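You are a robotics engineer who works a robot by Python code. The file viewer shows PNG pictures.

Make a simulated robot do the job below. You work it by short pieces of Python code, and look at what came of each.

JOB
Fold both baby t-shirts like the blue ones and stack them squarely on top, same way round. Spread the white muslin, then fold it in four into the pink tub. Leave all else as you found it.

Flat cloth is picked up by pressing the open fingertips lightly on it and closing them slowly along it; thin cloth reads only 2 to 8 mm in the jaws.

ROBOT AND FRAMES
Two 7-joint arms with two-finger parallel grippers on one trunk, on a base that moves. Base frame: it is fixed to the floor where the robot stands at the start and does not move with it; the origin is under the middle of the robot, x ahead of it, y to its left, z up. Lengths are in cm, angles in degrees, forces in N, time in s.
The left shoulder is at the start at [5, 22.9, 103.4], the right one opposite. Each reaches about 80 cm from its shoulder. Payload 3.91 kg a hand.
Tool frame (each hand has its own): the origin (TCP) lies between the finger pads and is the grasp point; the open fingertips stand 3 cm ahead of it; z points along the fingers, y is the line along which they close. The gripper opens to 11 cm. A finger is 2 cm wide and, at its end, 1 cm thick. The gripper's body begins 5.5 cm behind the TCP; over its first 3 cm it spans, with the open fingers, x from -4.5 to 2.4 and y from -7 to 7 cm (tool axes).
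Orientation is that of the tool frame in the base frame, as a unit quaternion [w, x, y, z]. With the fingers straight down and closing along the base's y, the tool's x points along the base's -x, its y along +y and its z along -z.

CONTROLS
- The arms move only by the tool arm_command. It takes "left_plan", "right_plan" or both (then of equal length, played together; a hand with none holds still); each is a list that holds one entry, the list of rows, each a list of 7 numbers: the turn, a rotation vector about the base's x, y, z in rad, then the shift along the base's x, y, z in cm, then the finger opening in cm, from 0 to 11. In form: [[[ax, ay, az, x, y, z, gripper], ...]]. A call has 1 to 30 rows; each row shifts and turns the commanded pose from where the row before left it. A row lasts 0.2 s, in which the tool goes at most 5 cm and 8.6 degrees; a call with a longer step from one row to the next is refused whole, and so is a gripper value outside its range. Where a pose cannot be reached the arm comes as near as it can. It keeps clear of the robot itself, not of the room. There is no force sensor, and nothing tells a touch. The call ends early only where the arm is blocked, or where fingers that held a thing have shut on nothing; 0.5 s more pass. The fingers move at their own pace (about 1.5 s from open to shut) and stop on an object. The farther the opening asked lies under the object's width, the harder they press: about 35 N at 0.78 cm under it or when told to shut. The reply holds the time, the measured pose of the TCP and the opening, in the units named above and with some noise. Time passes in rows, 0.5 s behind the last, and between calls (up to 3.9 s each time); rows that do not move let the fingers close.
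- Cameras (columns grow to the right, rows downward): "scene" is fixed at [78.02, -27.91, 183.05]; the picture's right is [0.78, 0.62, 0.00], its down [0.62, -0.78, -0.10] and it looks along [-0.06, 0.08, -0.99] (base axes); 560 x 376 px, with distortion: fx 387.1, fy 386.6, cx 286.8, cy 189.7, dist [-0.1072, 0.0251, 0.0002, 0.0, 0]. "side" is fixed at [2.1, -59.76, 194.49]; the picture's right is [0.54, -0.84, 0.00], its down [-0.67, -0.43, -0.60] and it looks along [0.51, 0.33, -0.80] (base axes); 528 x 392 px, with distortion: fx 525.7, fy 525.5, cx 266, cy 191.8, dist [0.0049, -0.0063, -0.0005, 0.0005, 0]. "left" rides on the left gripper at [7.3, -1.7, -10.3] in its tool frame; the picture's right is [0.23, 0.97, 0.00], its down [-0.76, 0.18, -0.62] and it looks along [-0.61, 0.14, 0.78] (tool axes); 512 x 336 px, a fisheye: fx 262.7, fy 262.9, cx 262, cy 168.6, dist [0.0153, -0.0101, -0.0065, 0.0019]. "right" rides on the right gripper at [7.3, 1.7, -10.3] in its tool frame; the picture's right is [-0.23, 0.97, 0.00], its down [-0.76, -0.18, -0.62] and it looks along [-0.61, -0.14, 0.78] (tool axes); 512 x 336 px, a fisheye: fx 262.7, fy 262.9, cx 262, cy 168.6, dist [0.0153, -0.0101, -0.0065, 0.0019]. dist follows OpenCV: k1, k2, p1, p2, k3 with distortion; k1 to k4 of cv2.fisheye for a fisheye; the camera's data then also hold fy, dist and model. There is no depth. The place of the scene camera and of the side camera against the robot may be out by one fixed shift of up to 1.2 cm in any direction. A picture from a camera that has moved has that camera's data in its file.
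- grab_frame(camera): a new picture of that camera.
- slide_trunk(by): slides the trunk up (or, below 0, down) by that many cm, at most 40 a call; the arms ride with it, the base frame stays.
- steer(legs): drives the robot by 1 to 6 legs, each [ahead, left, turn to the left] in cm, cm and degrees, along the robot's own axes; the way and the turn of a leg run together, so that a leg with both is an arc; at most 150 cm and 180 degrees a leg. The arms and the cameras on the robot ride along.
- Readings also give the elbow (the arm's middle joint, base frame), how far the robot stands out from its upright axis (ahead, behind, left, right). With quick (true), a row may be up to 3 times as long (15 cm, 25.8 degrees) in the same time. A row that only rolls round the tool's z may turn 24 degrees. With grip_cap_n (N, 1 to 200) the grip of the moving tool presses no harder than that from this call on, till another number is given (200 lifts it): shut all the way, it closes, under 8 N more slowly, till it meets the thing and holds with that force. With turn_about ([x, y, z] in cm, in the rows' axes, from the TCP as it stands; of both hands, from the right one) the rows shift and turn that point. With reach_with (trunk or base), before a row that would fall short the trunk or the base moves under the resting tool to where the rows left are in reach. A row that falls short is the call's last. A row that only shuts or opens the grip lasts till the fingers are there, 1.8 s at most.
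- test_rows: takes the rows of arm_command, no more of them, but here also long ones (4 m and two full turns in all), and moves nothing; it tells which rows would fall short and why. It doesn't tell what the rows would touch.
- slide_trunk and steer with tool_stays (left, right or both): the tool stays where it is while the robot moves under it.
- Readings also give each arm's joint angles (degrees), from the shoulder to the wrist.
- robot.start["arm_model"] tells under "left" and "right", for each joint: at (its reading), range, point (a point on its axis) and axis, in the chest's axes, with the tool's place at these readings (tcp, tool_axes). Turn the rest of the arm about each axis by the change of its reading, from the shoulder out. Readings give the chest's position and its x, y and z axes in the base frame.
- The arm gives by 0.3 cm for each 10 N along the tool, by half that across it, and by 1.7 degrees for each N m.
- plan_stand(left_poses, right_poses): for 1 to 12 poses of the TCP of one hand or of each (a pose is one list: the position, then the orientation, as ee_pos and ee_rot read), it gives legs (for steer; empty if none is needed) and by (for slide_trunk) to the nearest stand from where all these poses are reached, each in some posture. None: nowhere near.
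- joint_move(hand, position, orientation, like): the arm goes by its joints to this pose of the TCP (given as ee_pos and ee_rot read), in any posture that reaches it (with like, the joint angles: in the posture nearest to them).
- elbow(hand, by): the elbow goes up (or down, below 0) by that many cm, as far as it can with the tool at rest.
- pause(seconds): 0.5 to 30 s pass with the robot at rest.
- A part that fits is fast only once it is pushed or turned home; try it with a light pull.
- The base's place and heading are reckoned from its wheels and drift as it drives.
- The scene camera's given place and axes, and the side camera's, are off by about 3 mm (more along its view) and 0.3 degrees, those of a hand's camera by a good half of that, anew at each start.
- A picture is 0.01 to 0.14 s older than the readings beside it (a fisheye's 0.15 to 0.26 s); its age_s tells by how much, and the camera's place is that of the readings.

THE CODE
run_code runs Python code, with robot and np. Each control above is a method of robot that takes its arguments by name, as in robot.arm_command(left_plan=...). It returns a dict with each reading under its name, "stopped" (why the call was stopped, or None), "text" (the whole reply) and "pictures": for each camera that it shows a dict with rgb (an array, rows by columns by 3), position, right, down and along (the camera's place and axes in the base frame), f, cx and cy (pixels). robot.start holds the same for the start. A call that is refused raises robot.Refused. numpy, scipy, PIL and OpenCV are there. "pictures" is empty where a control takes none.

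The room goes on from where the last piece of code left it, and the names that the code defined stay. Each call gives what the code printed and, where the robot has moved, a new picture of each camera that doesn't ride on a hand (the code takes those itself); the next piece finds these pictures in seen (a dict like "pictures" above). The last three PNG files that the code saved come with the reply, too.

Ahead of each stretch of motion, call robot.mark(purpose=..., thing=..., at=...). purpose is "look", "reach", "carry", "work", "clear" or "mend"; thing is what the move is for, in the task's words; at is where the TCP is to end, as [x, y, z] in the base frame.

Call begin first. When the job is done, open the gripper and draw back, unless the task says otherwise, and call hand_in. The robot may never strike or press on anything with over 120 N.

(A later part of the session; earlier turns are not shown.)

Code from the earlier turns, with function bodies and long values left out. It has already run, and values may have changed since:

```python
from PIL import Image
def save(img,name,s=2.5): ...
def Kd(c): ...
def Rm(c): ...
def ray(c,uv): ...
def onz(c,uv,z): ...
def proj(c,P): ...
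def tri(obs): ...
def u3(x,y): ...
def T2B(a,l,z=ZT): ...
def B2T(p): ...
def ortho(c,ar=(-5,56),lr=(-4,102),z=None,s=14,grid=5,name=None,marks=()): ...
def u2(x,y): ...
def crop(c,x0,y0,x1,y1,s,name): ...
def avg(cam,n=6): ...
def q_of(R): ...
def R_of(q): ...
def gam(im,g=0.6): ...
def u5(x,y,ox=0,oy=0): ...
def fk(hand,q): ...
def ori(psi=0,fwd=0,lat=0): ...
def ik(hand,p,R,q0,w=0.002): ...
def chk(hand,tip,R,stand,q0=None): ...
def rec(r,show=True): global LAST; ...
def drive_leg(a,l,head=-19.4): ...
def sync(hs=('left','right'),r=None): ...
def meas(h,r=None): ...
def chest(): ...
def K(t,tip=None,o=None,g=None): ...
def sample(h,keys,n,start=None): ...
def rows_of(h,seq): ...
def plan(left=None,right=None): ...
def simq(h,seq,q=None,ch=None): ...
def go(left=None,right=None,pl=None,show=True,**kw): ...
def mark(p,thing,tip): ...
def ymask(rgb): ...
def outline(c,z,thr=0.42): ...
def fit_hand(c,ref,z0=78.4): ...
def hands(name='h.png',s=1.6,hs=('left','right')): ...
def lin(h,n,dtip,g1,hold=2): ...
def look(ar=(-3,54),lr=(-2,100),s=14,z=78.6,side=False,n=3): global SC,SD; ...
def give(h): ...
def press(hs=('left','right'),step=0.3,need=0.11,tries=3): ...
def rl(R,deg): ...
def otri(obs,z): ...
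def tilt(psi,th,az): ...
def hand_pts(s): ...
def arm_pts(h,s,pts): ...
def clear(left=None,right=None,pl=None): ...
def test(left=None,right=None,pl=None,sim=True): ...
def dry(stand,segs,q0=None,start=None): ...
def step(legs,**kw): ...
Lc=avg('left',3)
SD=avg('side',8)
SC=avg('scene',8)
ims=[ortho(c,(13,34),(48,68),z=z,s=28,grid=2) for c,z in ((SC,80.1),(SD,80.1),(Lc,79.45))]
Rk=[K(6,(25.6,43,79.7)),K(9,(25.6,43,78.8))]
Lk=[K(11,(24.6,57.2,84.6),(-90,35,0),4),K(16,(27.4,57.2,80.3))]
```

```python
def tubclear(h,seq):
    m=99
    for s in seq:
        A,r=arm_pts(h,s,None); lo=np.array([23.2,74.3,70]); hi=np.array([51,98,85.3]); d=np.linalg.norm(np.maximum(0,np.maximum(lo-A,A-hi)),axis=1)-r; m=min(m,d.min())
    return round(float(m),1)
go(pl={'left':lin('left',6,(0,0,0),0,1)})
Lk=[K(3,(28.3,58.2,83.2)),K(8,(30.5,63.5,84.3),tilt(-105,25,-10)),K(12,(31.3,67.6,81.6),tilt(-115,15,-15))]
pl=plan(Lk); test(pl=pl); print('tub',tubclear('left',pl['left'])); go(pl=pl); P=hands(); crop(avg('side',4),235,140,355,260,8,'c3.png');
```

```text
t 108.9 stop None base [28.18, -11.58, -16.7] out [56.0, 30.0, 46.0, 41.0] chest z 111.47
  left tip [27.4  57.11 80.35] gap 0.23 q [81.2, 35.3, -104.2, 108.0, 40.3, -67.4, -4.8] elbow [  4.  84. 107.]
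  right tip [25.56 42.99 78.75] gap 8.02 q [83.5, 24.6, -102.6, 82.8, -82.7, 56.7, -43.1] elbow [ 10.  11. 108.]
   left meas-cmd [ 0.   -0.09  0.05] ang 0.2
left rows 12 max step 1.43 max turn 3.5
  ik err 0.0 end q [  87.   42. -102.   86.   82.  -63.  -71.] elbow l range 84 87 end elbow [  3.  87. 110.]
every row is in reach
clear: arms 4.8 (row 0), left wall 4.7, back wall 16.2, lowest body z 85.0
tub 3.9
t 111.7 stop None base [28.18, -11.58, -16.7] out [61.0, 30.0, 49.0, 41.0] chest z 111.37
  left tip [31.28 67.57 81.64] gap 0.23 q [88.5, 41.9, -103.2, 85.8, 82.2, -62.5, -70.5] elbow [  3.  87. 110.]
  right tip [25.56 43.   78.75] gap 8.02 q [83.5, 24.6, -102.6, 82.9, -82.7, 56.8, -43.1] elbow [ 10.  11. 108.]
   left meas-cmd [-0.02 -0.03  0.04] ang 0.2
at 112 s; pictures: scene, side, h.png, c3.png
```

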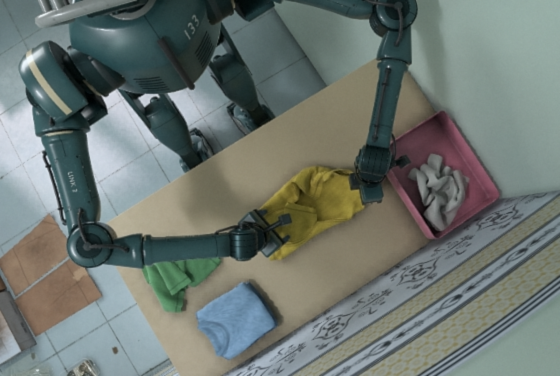

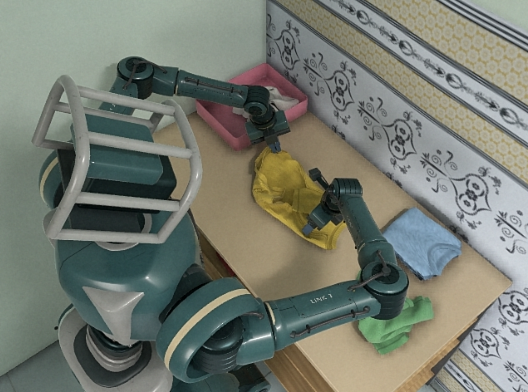

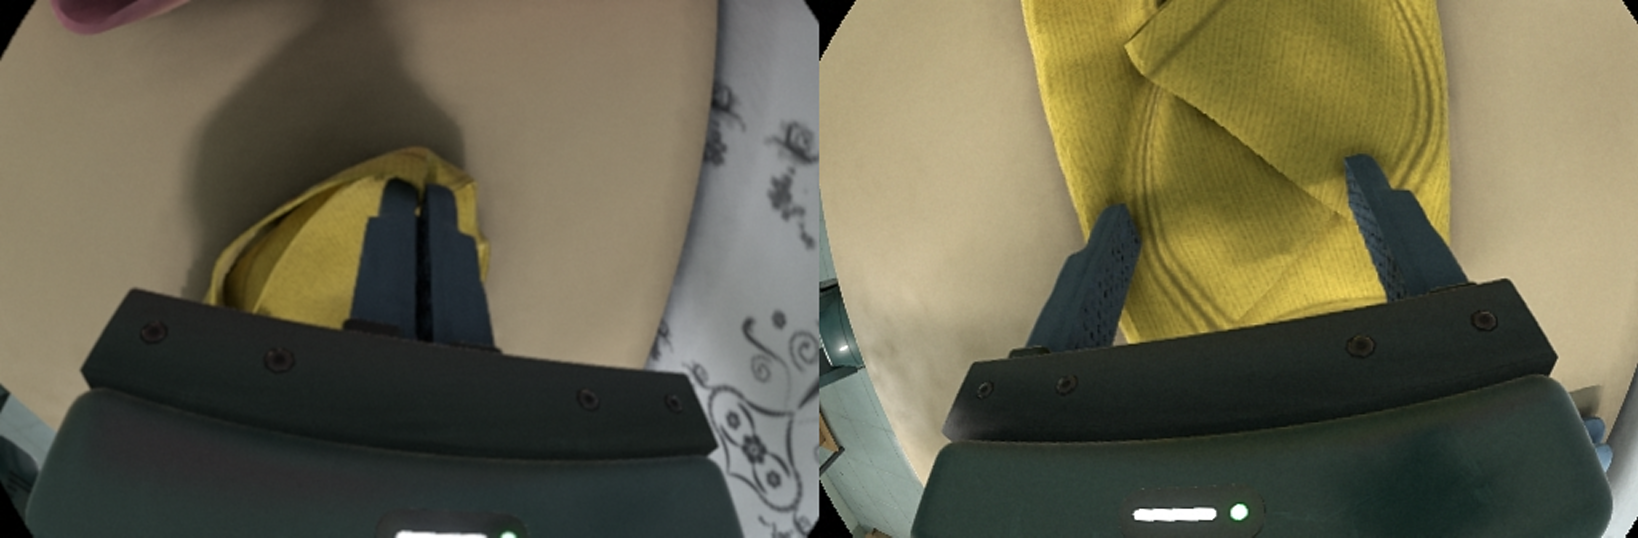

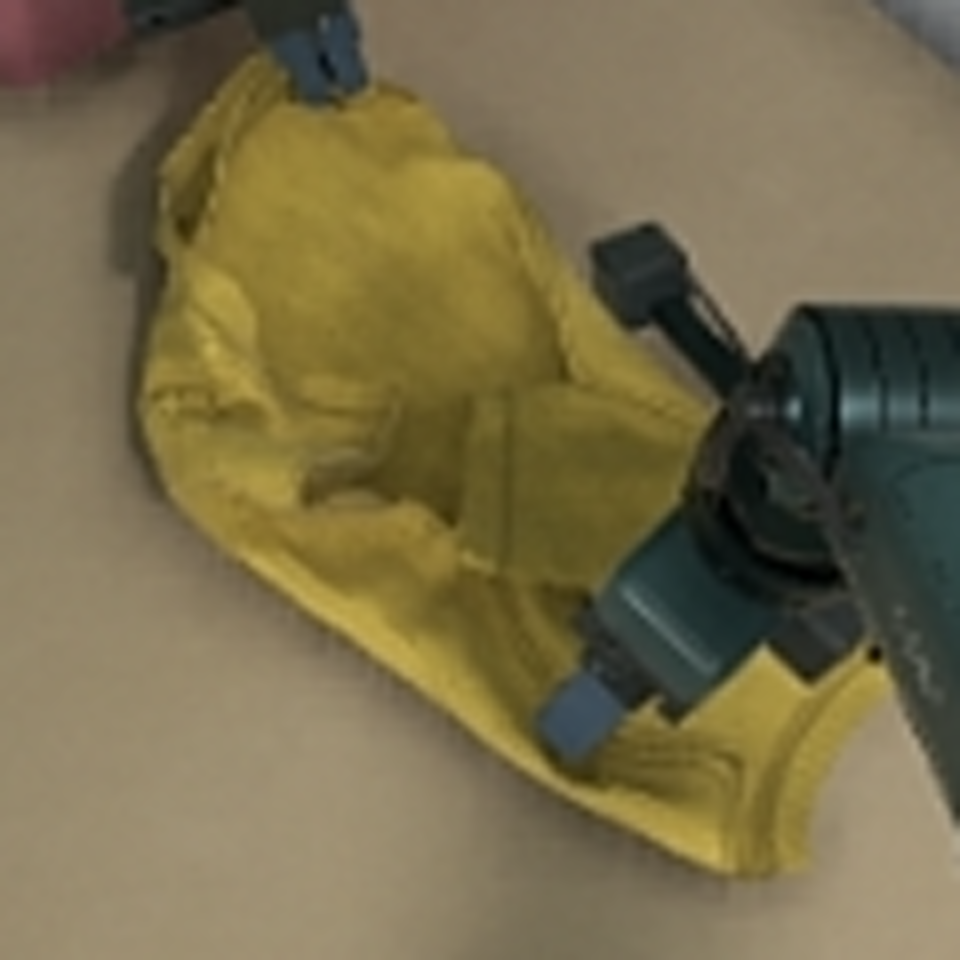

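```python
look((8,42),(25,75),s=22,z=79.2,side=True,n=5)
ortho(P['right'],(14,38),(30,54),z=78.8,s=30,grid=2,name='o3.png');
```

```text
at 112 s; pictures: o1.png, o2.png, o3.png
```

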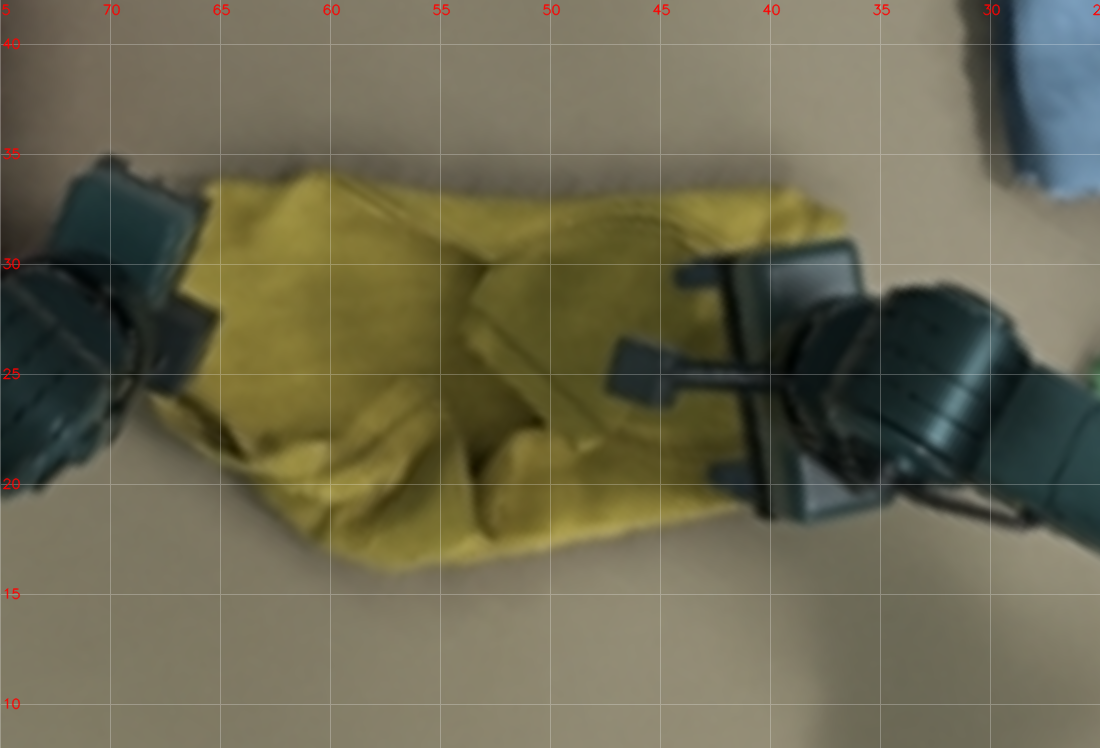

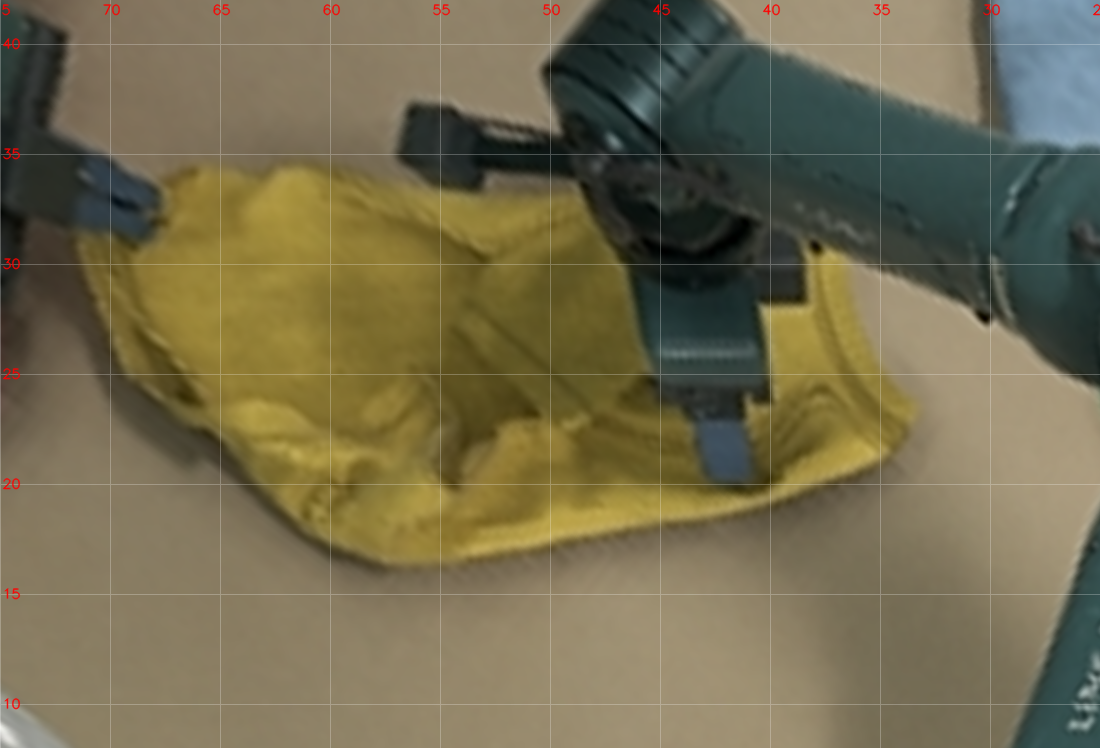

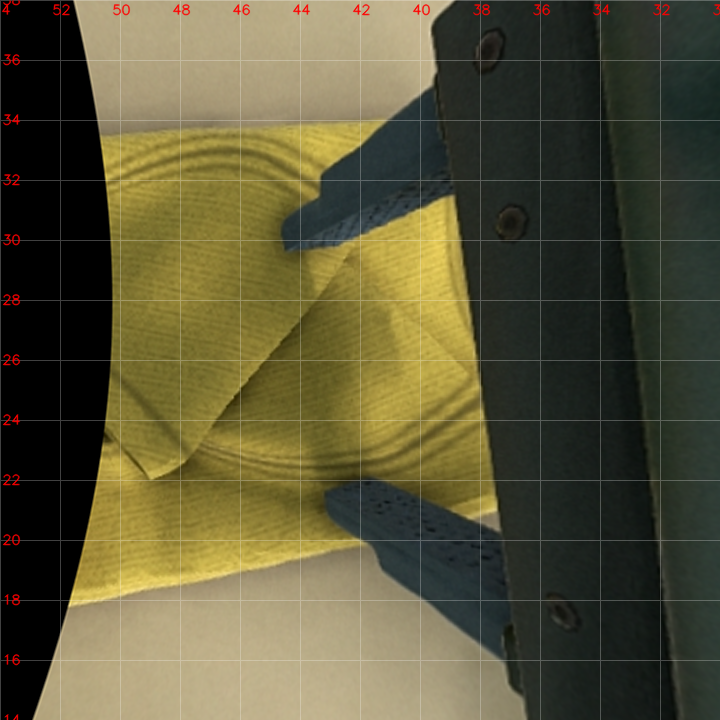

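```python
Lk=[K(4,(34.0,69.0,79.4),tilt(-100,10,-10)),K(7,(34.4,69.2,79.3),None,3.0),K(10,(33.5,68.5,85)),K(18,(24,58,85.5),(-120,0,0),3.2)]
pl=plan(Lk); test(pl=pl); print('tub',tubclear('left',pl['left'])); go(pl=pl); P=hands()
Lc=avg('left',3); SD=avg('side',6)
ims=[ortho(c,(12,38),(48,74),z=z,s=28,grid=2) for c,z in ((SD,79.1),(Lc,78.5))]; Image.fromarray(gam(np.hstack(ims),.8)).save('o2.png'); print(B2T(Lc['position']))
```

```text
left rows 18 max step 2.75 max turn 3.9
  ik err 0.0 end q [  93.   30. -102.   91.   93.  -80.  -63.] elbow l range 82 86 end elbow [  6.  82. 113.]
every row is in reach
clear: arms 3.2 (row 17), left wall 6.1, back wall 12.0, lowest body z 85.0
tub 2.5
t 116.2 stop None base [28.18, -11.58, -16.7] out [56.0, 30.0, 43.0, 41.0] chest z 111.35
  left tip [23.99 57.91 85.48] gap 3.02 q [93.4, 30.2, -101.7, 90.6, 92.6, -80.1, -62.4] elbow [  6.  82. 113.]
  right tip [25.55 43.01 78.74] gap 8.02 q [84.2, 24.5, -103.5, 82.9, -81.9, 56.2, -43.2] elbow [ 10.  11. 108.]
   left meas-cmd [-0.01 -0.09 -0.02] ang 0.4
[25.9736927  64.88123525 98.87      ]
at 116 s; pictures: scene, side, h.png, o2.png
```

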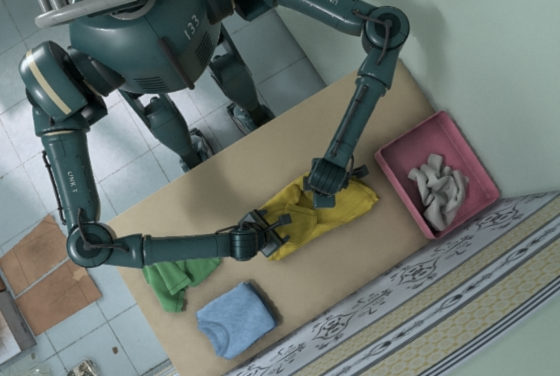

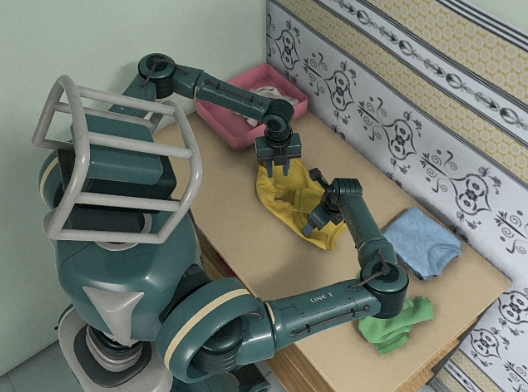

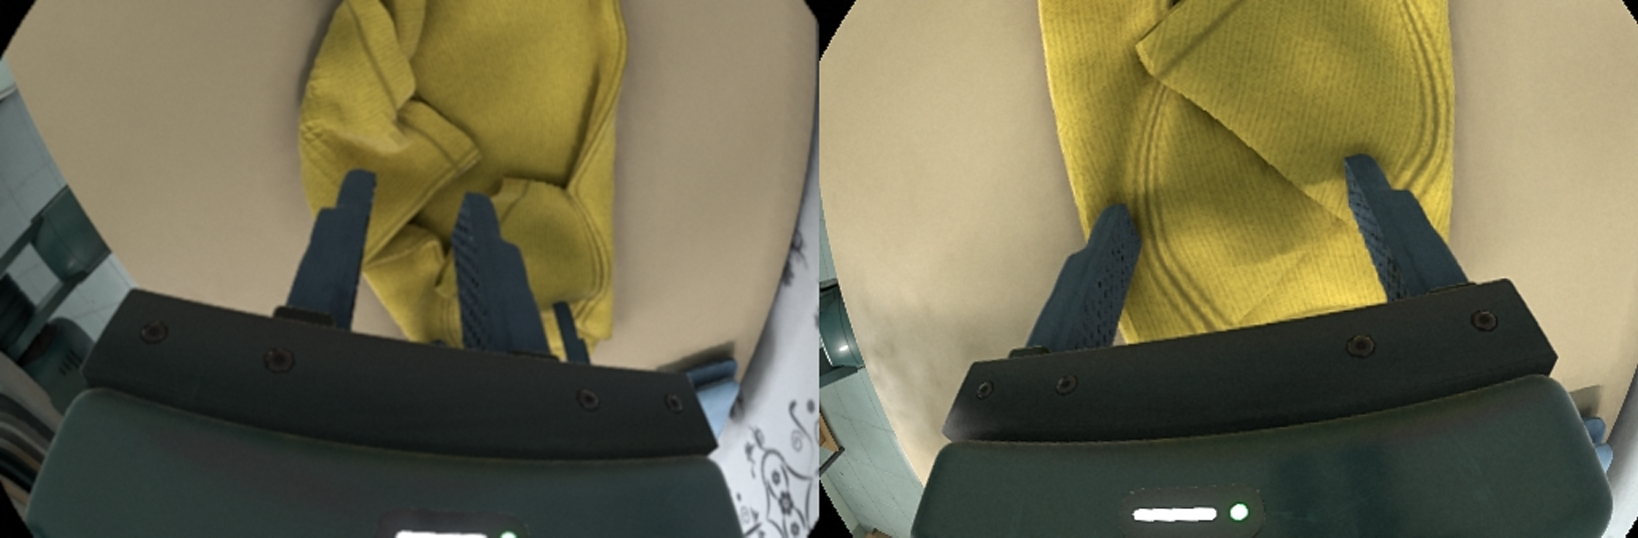

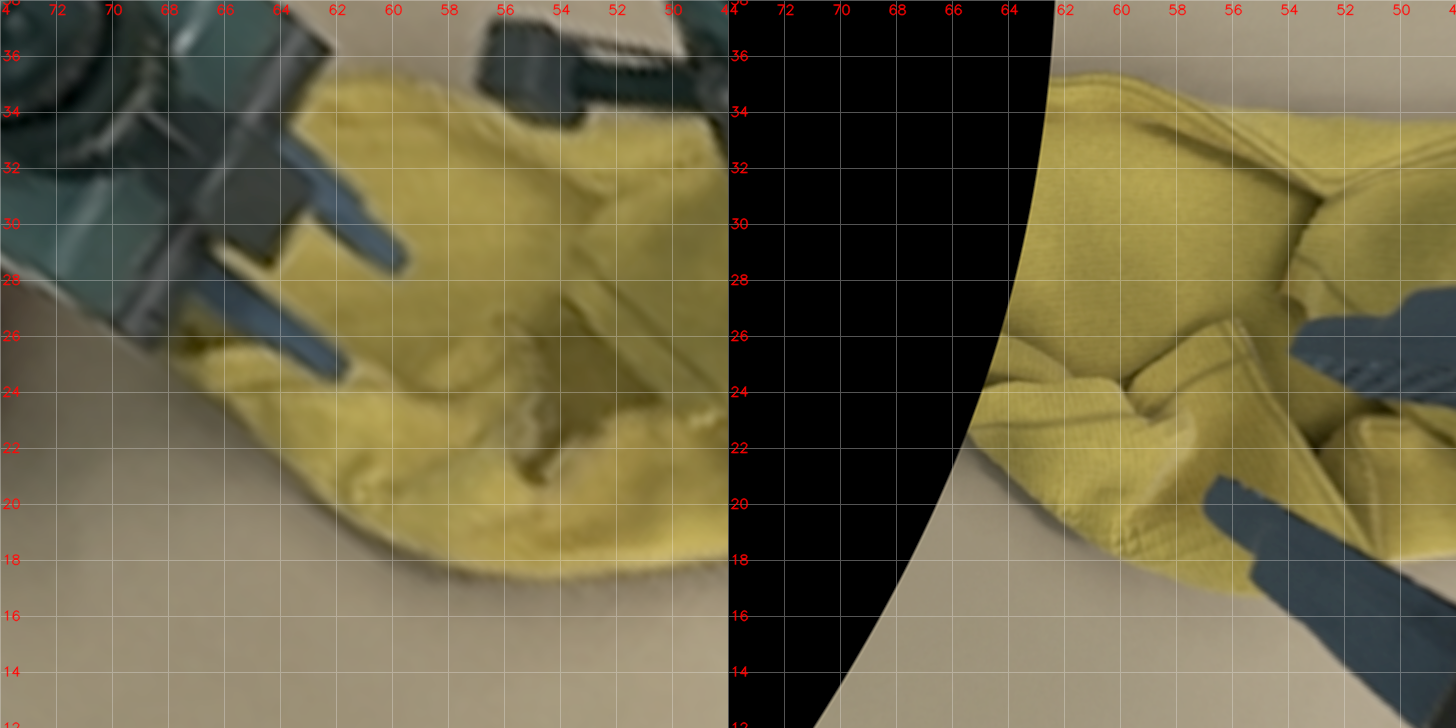

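```python
c0,R0c=chest(); here=(c0[0],c0[1],c0[2],np.degrees(np.arctan2(R0c[1,0],R0c[0,0])))
segs=[([K(5,(24.6,55.6,81),(-148,0,-4),3.0),K(8,(24.6,55.6,78.2))],None),
 ([K(4,(22.5,57,82.5),(-135,-5,0),0),K(9,(17,62,83),(-105,-15,0)),K(13,(14.0,63.8,80.6),(-85,-18,0)),K(17,(17.5,65.5,81.5),(-82,-22,0)),K(21,(20.5,66.2,79.6),(-80,-30,0))],None)]
dry(here,segs);
```

```text
seg: arms 0.7(row 4) lwall 10.8 bwall 18.7 | left err 0.00 q [85, 27, -103, 85, 89, -71, -92] | right err 0.00 q [84, 24, -104, 83, -82, 56, -43]
seg: arms 0.7(row 1) lwall 5.7 bwall 14.5 | left err 0.00 q [85, 28, -107, 64, 111, -96, -48] | right err 0.00 q [84, 24, -104, 83, -82, 56, -43]
at 116 s; pictures: none, as the robot has not moved
```

```python
Lk=[K(6,(24.4,55.5,81),tilt(-148,17,-148),3.0),K(9,(24.4,55.5,78.4))]
test(Lk); go(Lk); P=hands('h0.png',hs=('left',))
go(pl={'left':lin('left',6,(-0.1,0.2,0),0,1)})
Lk=[K(4,(22.5,57,82.5),(-135,-12,-5)),K(7,(19.5,59.5,83.3),(-120,-14,-3))]
go(Lk); P=hands(); crop(avg('side',4),235,140,355,260,8,'c3.png');
```

```text
left rows 9 max step 0.92 max turn 5.4
  ik err 0.0 end q [  81.   23.  -98.   69.  103.  -81. -107.] elbow l range 78 81 end elbow [  8.  78. 107.]
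every row is in reach
clear: arms 1.6 (row 3), left wall 10.8, back wall 16.1, lowest body z 85.0
t 118.3 stop None base [28.18, -11.58, -16.7] out [61.0, 30.0, 40.0, 40.0] chest z 111.56
  left tip [24.4  55.39 78.44] gap 3.02 q [80.8, 22.5, -97.6, 68.6, 102.5, -81.1, -106.7] elbow [  8.  78. 107.]
  right tip [25.55 43.01 78.73] gap 8.02 q [84.0, 24.4, -103.6, 82.7, -82.0, 56.0, -43.3] elbow [ 10.  11. 108.]
   left meas-cmd [-0.   -0.11  0.04] ang 0.2
t 121.2 stop None base [28.18, -11.58, -16.7] out [61.0, 30.0, 40.0, 40.0] chest z 111.56
  left tip [24.33 55.65 78.44] gap 0.2 q [80.7, 23.0, -97.4, 69.0, 102.4, -81.1, -106.8] elbow [  8.  78. 107.]
  right tip [25.55 43.01 78.74] gap 8.02 q [84.0, 24.4, -103.6, 82.7, -82.0, 56.0, -43.3] elbow [ 10.  11. 108.]
   left meas-cmd [ 0.03 -0.05  0.04] ang 0.3
t 123.1 stop None base [28.18, -11.58, -16.7] out [56.0, 30.0, 45.0, 41.0] chest z 111.44
  left tip [19.52 59.49 83.35] gap 0.2 q [89.3, 32.7, -101.3, 88.1, 102.9, -84.9, -69.0] elbow [  6.  83. 111.]
  right tip [25.56 43.   78.75] gap 8.02 q [84.1, 24.5, -103.6, 82.8, -81.9, 56.2, -43.2] elbow [ 10.  11. 108.]
   left meas-cmd [ 0.02 -0.01  0.05] ang 0.3
at 124 s; pictures: scene, side, h0.png, h.png, c3.png
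```

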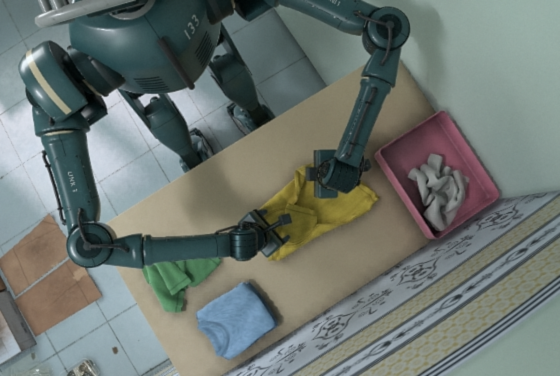

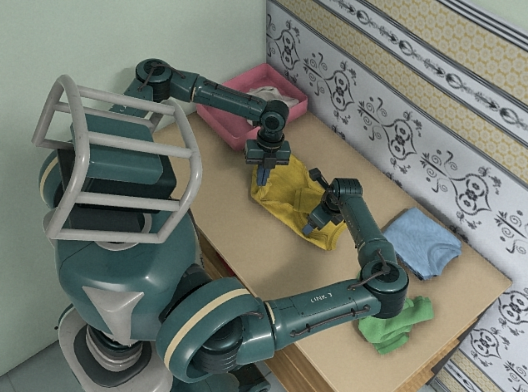

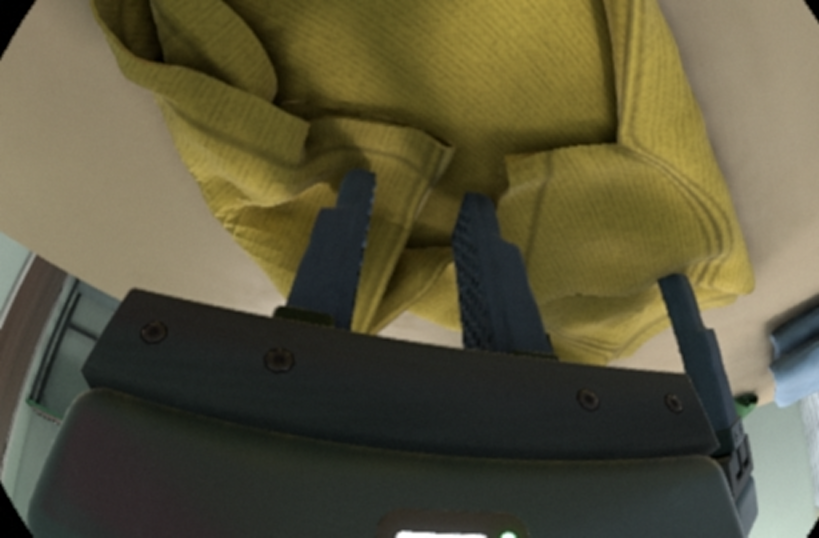

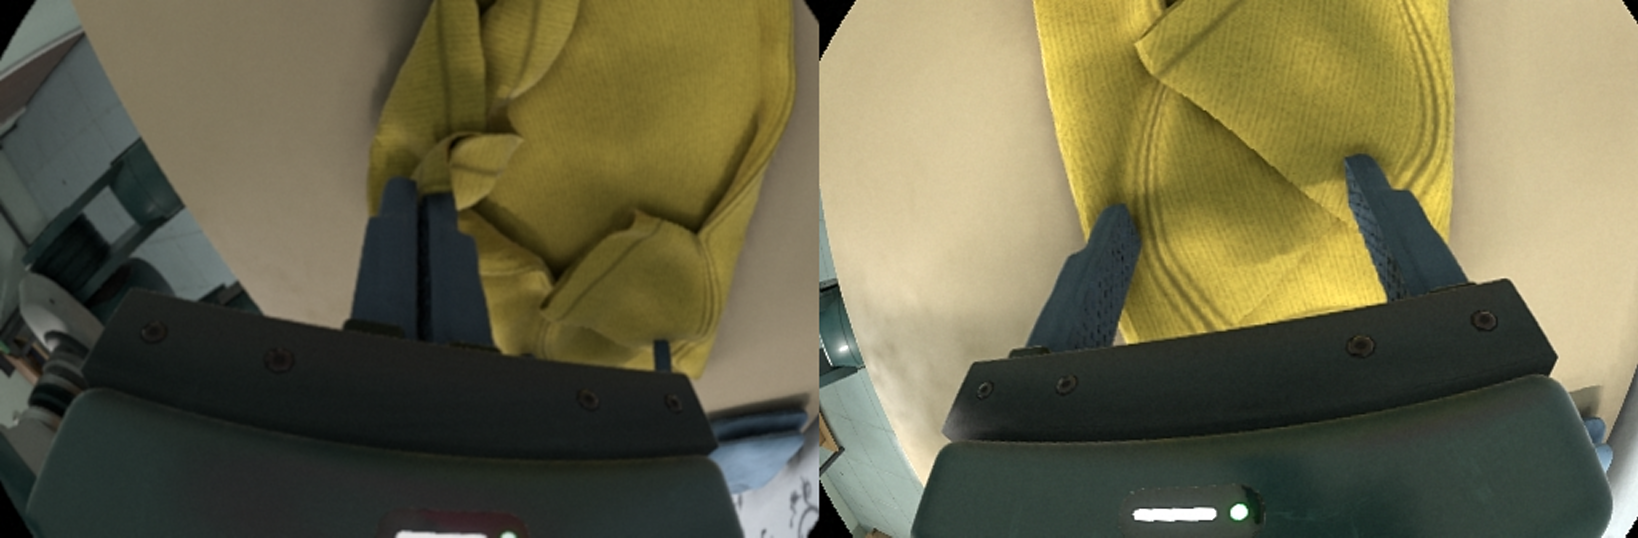

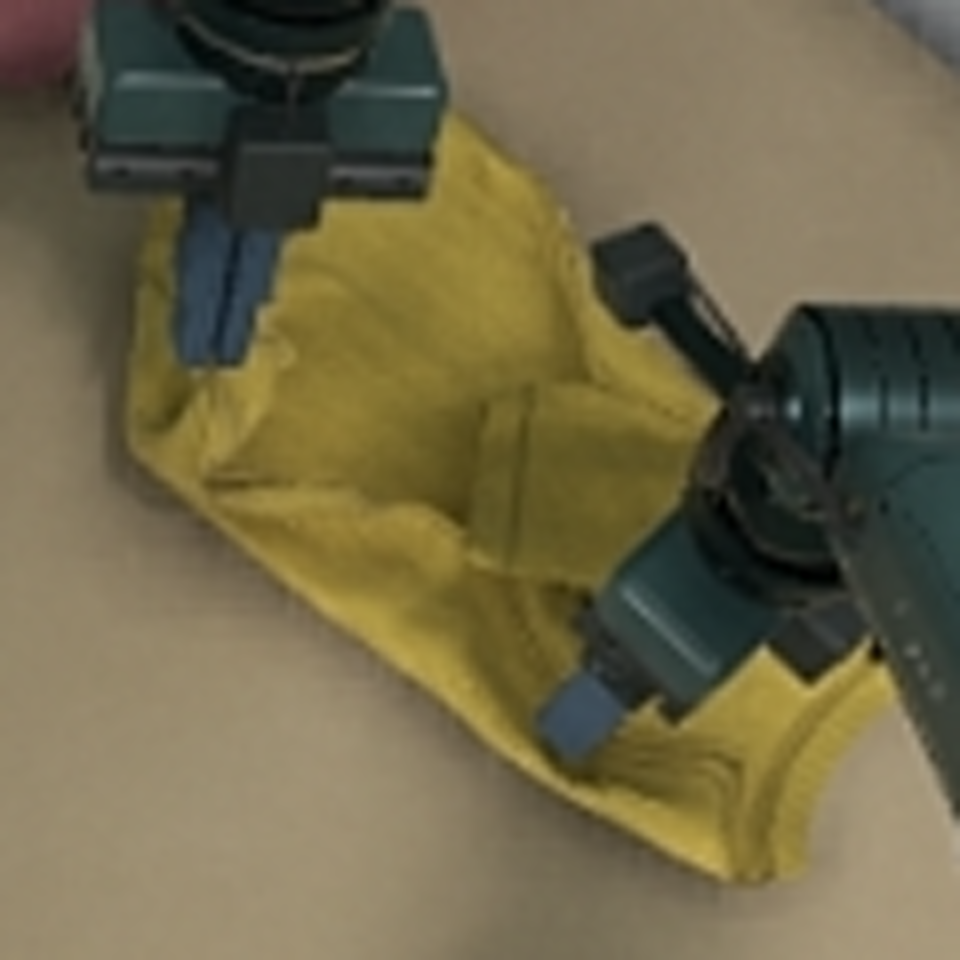

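```python
Lk=[K(4,(15.5,62.3,82.5),(-100,-17,0)),K(8,(12.0,63.5,80.2),(-85,-18,0))]
test(Lk); go(Lk); P=hands(); look((5,42),(25,75),s=18,z=79.0); crop(avg('side',4),225,140,355,260,7,'c3.png');
```

```text
left rows 8 max step 1.31 max turn 5.2
  ik err 0.0 end q [  89.   42. -108.  103.  100.  -82.  -29.] elbow l range 84 87 end elbow [  3.  87. 110.]
every row is in reach
clear: arms 6.1 (row 0), left wall 5.1, back wall 18.7, lowest body z 85.0
t 125.7 stop None base [28.18, -11.58, -16.7] out [56.0, 30.0, 49.0, 40.0] chest z 111.5
  left tip [12.02 63.43 80.24] gap 0.2 q [88.8, 42.1, -107.4, 103.1, 100.2, -82.3, -29.1] elbow [  3.  87. 110.]
  right tip [25.56 43.01 78.74] gap 8.02 q [84.0, 24.4, -103.6, 82.8, -81.9, 56.1, -43.3] elbow [ 10.  11. 108.]
   left meas-cmd [ 0.02 -0.07  0.04] ang 0.3
at 126 s; pictures: scene, side, h.png, o1.png, c3.png
```

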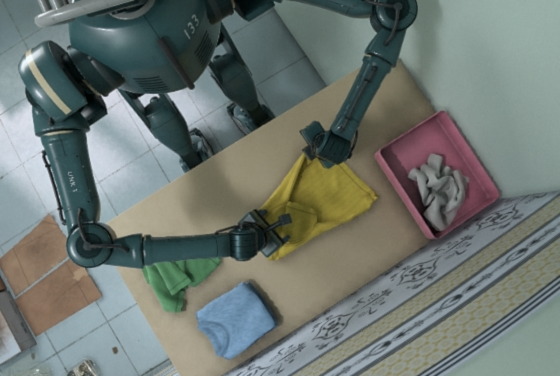

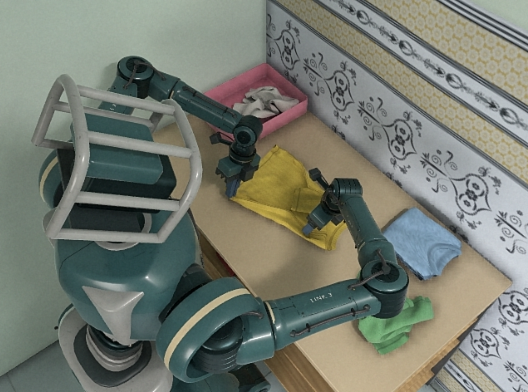

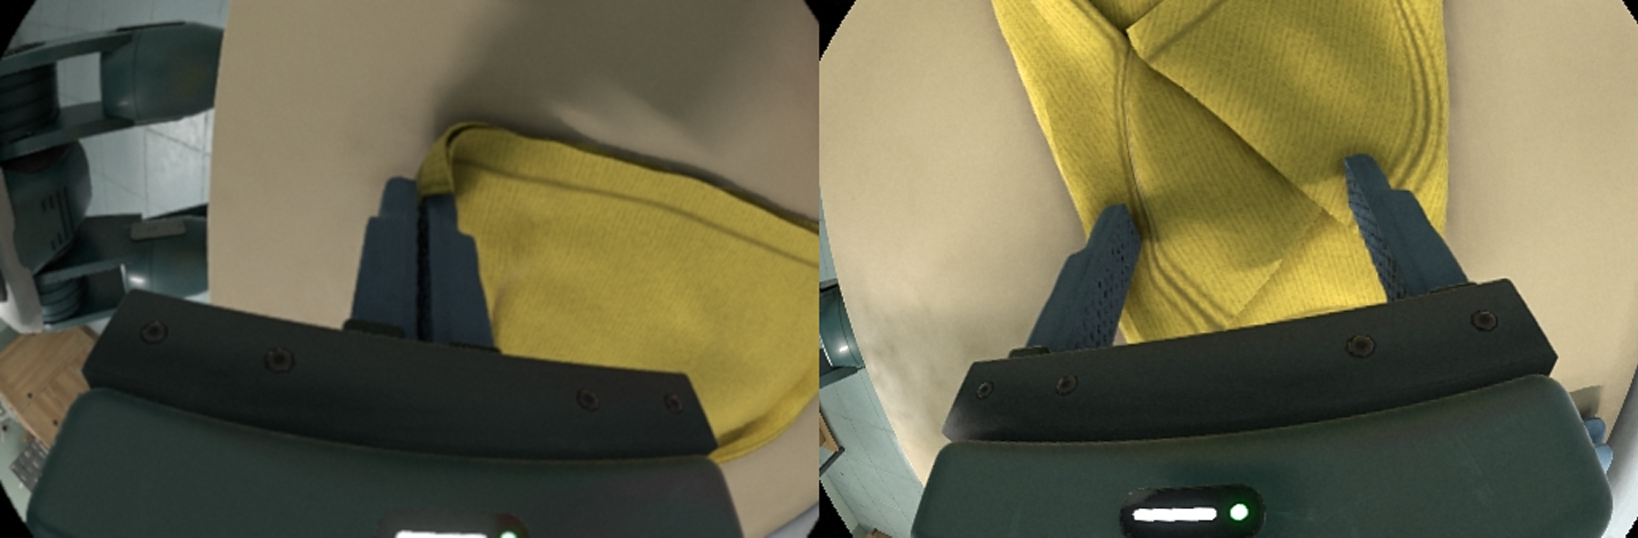

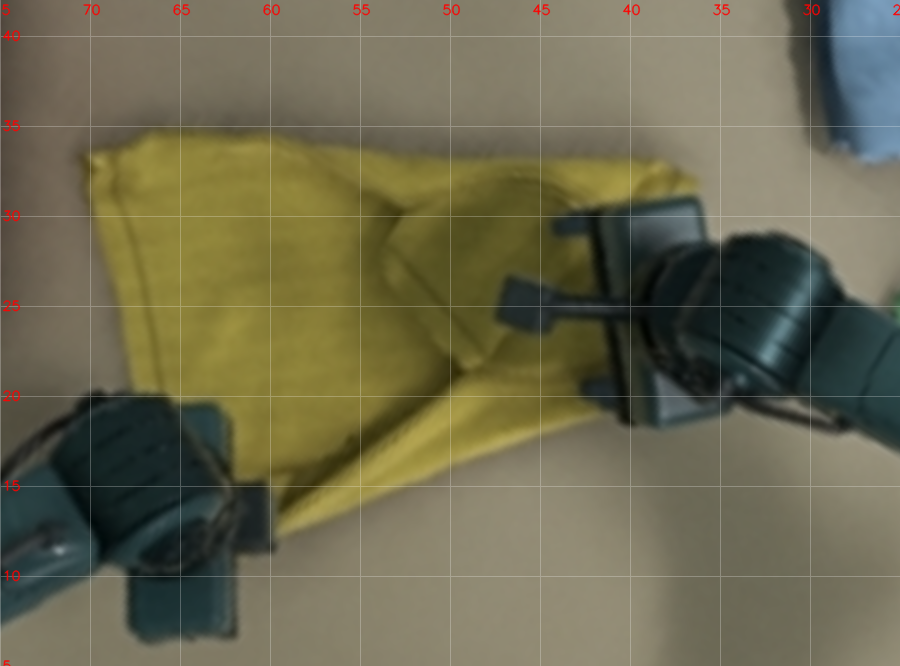

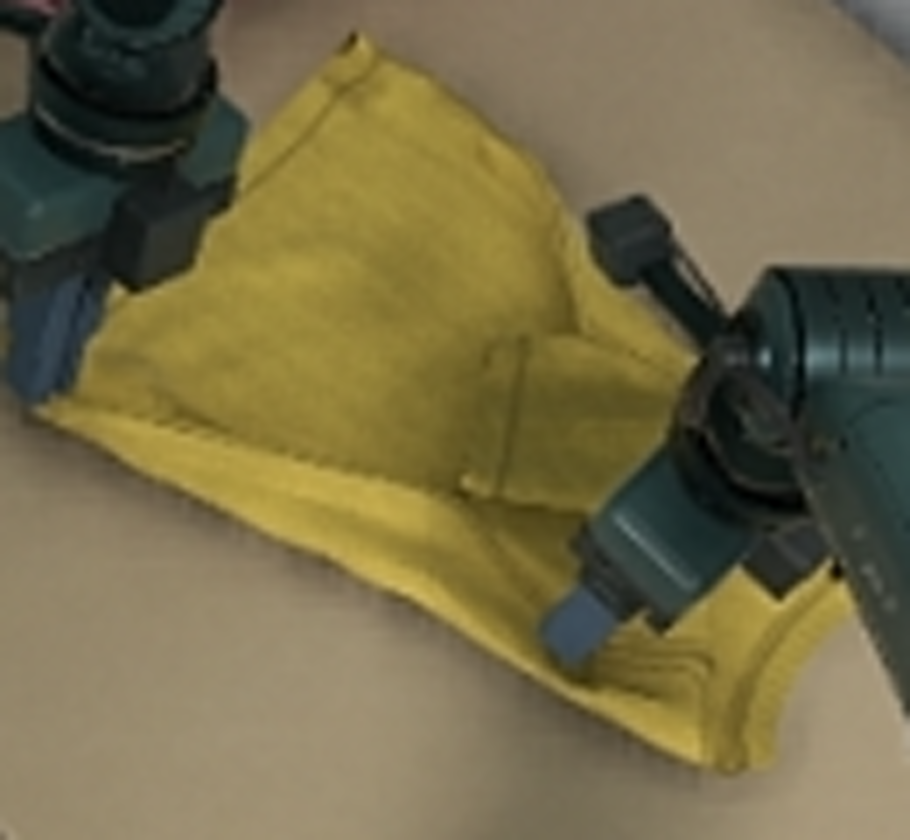

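```python
mark('work','yellow t-shirt (fold the near side in)',(19.3,65.3,79.7))
Lk=[K(4,(15.0,64.4,81.7),(-81,-26,0)),K(8,(19.4,65.3,79.9),(-80,-38,-5)),K(11,(20.2,65.4,79.7),None,2.0),K(15,(23.5,66.2,82.5),(-80,-25,-3)),K(22,(31.5,68,83.5),(-85,0,0),2.8)]
pl=plan(Lk); test(pl=pl); print('tub',tubclear('left',pl['left']))
```

```text
left rows 22 max step 1.64 max turn 3.7
  ik err 0.0 end q [  91.   32. -104.   68.   96.  -78.  -52.] elbow l range 78 87 end elbow [  6.  82. 112.]
every row is in reach
clear: arms 11.8 (row 3), left wall 5.5, back wall 12.3, lowest body z 82.5
tub 4.4
at 126 s; pictures: scene, side
```

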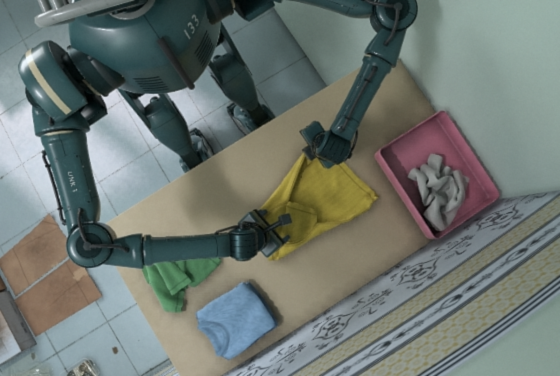

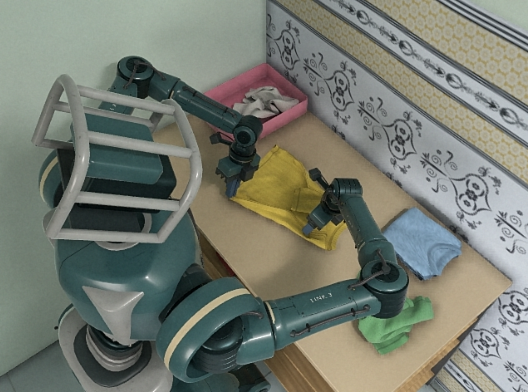

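```python
go(Lk[:2]); P=hands(); look((5,42),(25,75),s=18,z=79.0)
```

```text
t 127.6 stop None base [28.18, -11.58, -16.7] out [64.0, 30.0, 41.0, 41.0] chest z 111.39
  left tip [19.43 65.19 79.93] gap 0.2 q [82.4, 24.5, -105.6, 56.5, 116.2, -102.4, -51.8] elbow [  7.  79. 107.]
  right tip [25.57 43.   78.73] gap 8.02 q [84.2, 24.5, -103.6, 82.9, -81.9, 56.2, -43.2] elbow [ 10.  11. 108.]
   left meas-cmd [ 0.03 -0.11  0.03] ang 0.3
at 128 s; pictures: scene, side, h.png, o1.png
```

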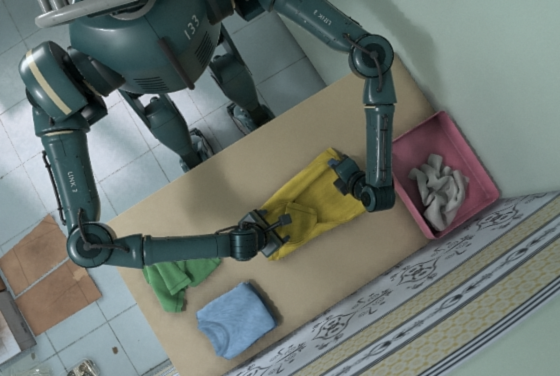

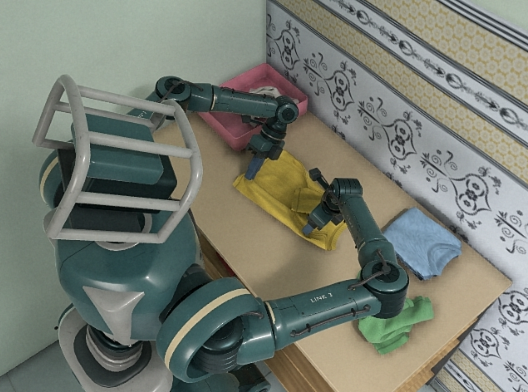

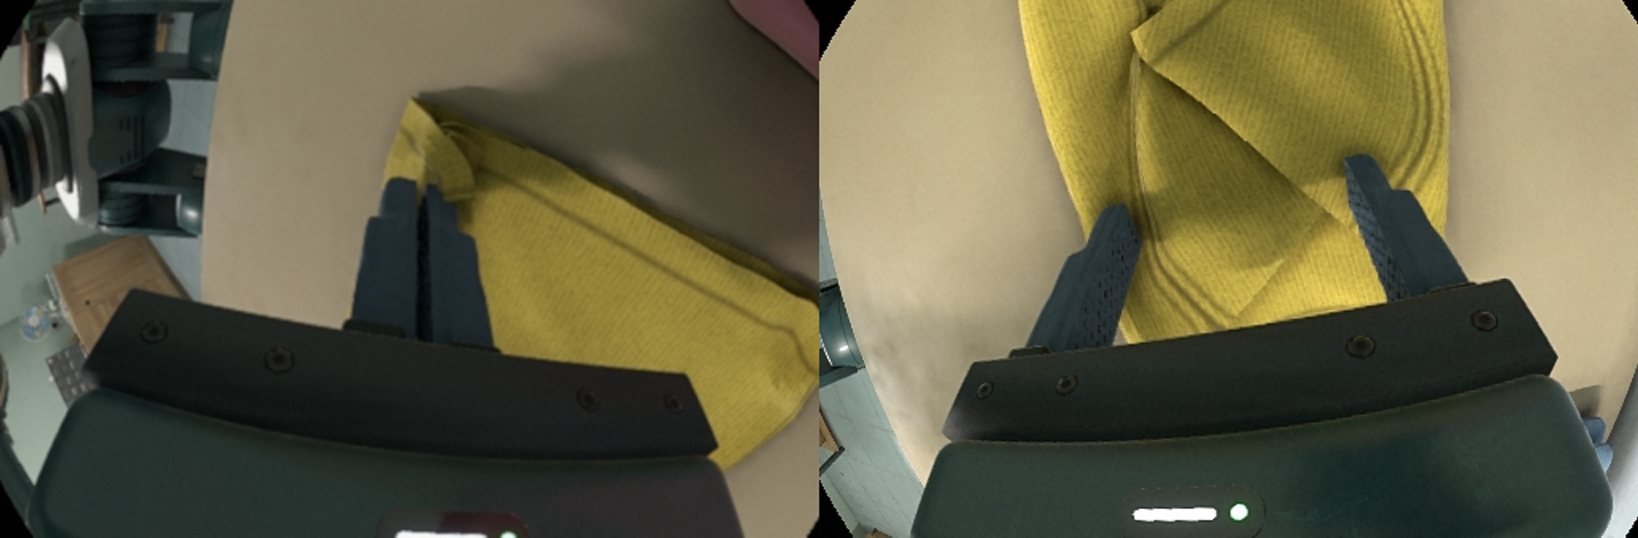

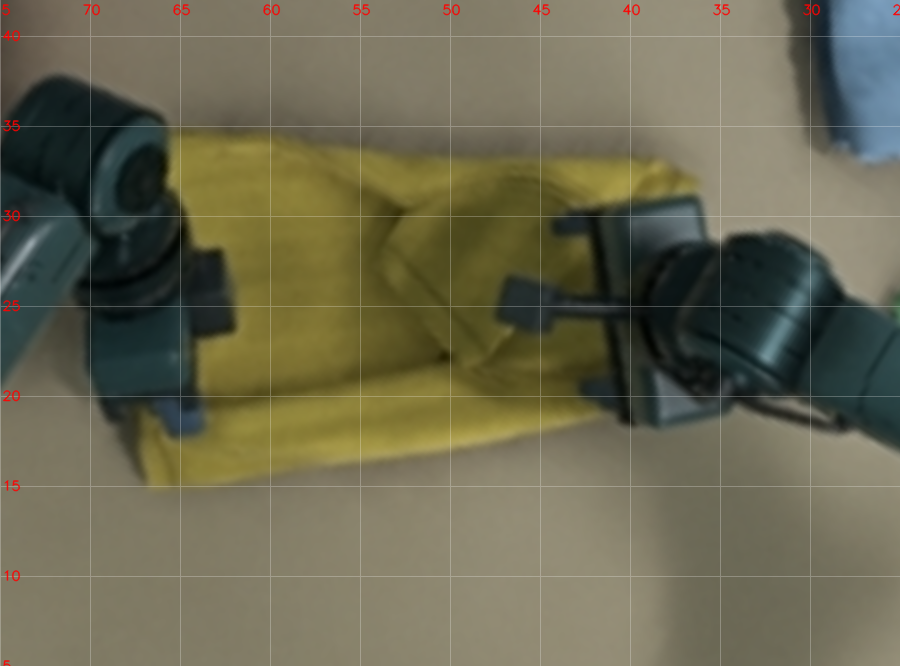

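```python
mark('reach','yellow t-shirt (far hem corner)',(33.6,68,78))
Lk=[K(3,(20.2,65.4,79.7),None,2.0),K(7,(23.5,66.2,82.5),(-80,-25,-3)),K(14,(33.3,68,83),(-85,0,0),2.8)]
go(Lk); P=hands()
ortho(P['left'],(12,40),(52,76),z=78.0,s=32,grid=2,name='o2.png'); crop(avg('side',4),225,140,355,260,7,'c3.png');
```

```text
t 130.7 stop None base [28.18, -11.58, -16.7] out [65.0, 30.0, 42.0, 40.0] chest z 111.6
  left tip [33.38 67.95 83.09] gap 2.65 q [90.7, 27.6, -105.5, 60.3, 98.2, -77.7, -55.8] elbow [  7.  80. 111.]
  right tip [25.56 43.   78.74] gap 8.02 q [84.0, 24.4, -103.6, 82.7, -82.0, 56.0, -43.3] elbow [ 10.  11. 108.]
   left meas-cmd [ 0.08 -0.05  0.09] ang 0.5
at 131 s; pictures: scene, side, h.png, o2.png, c3.png
```

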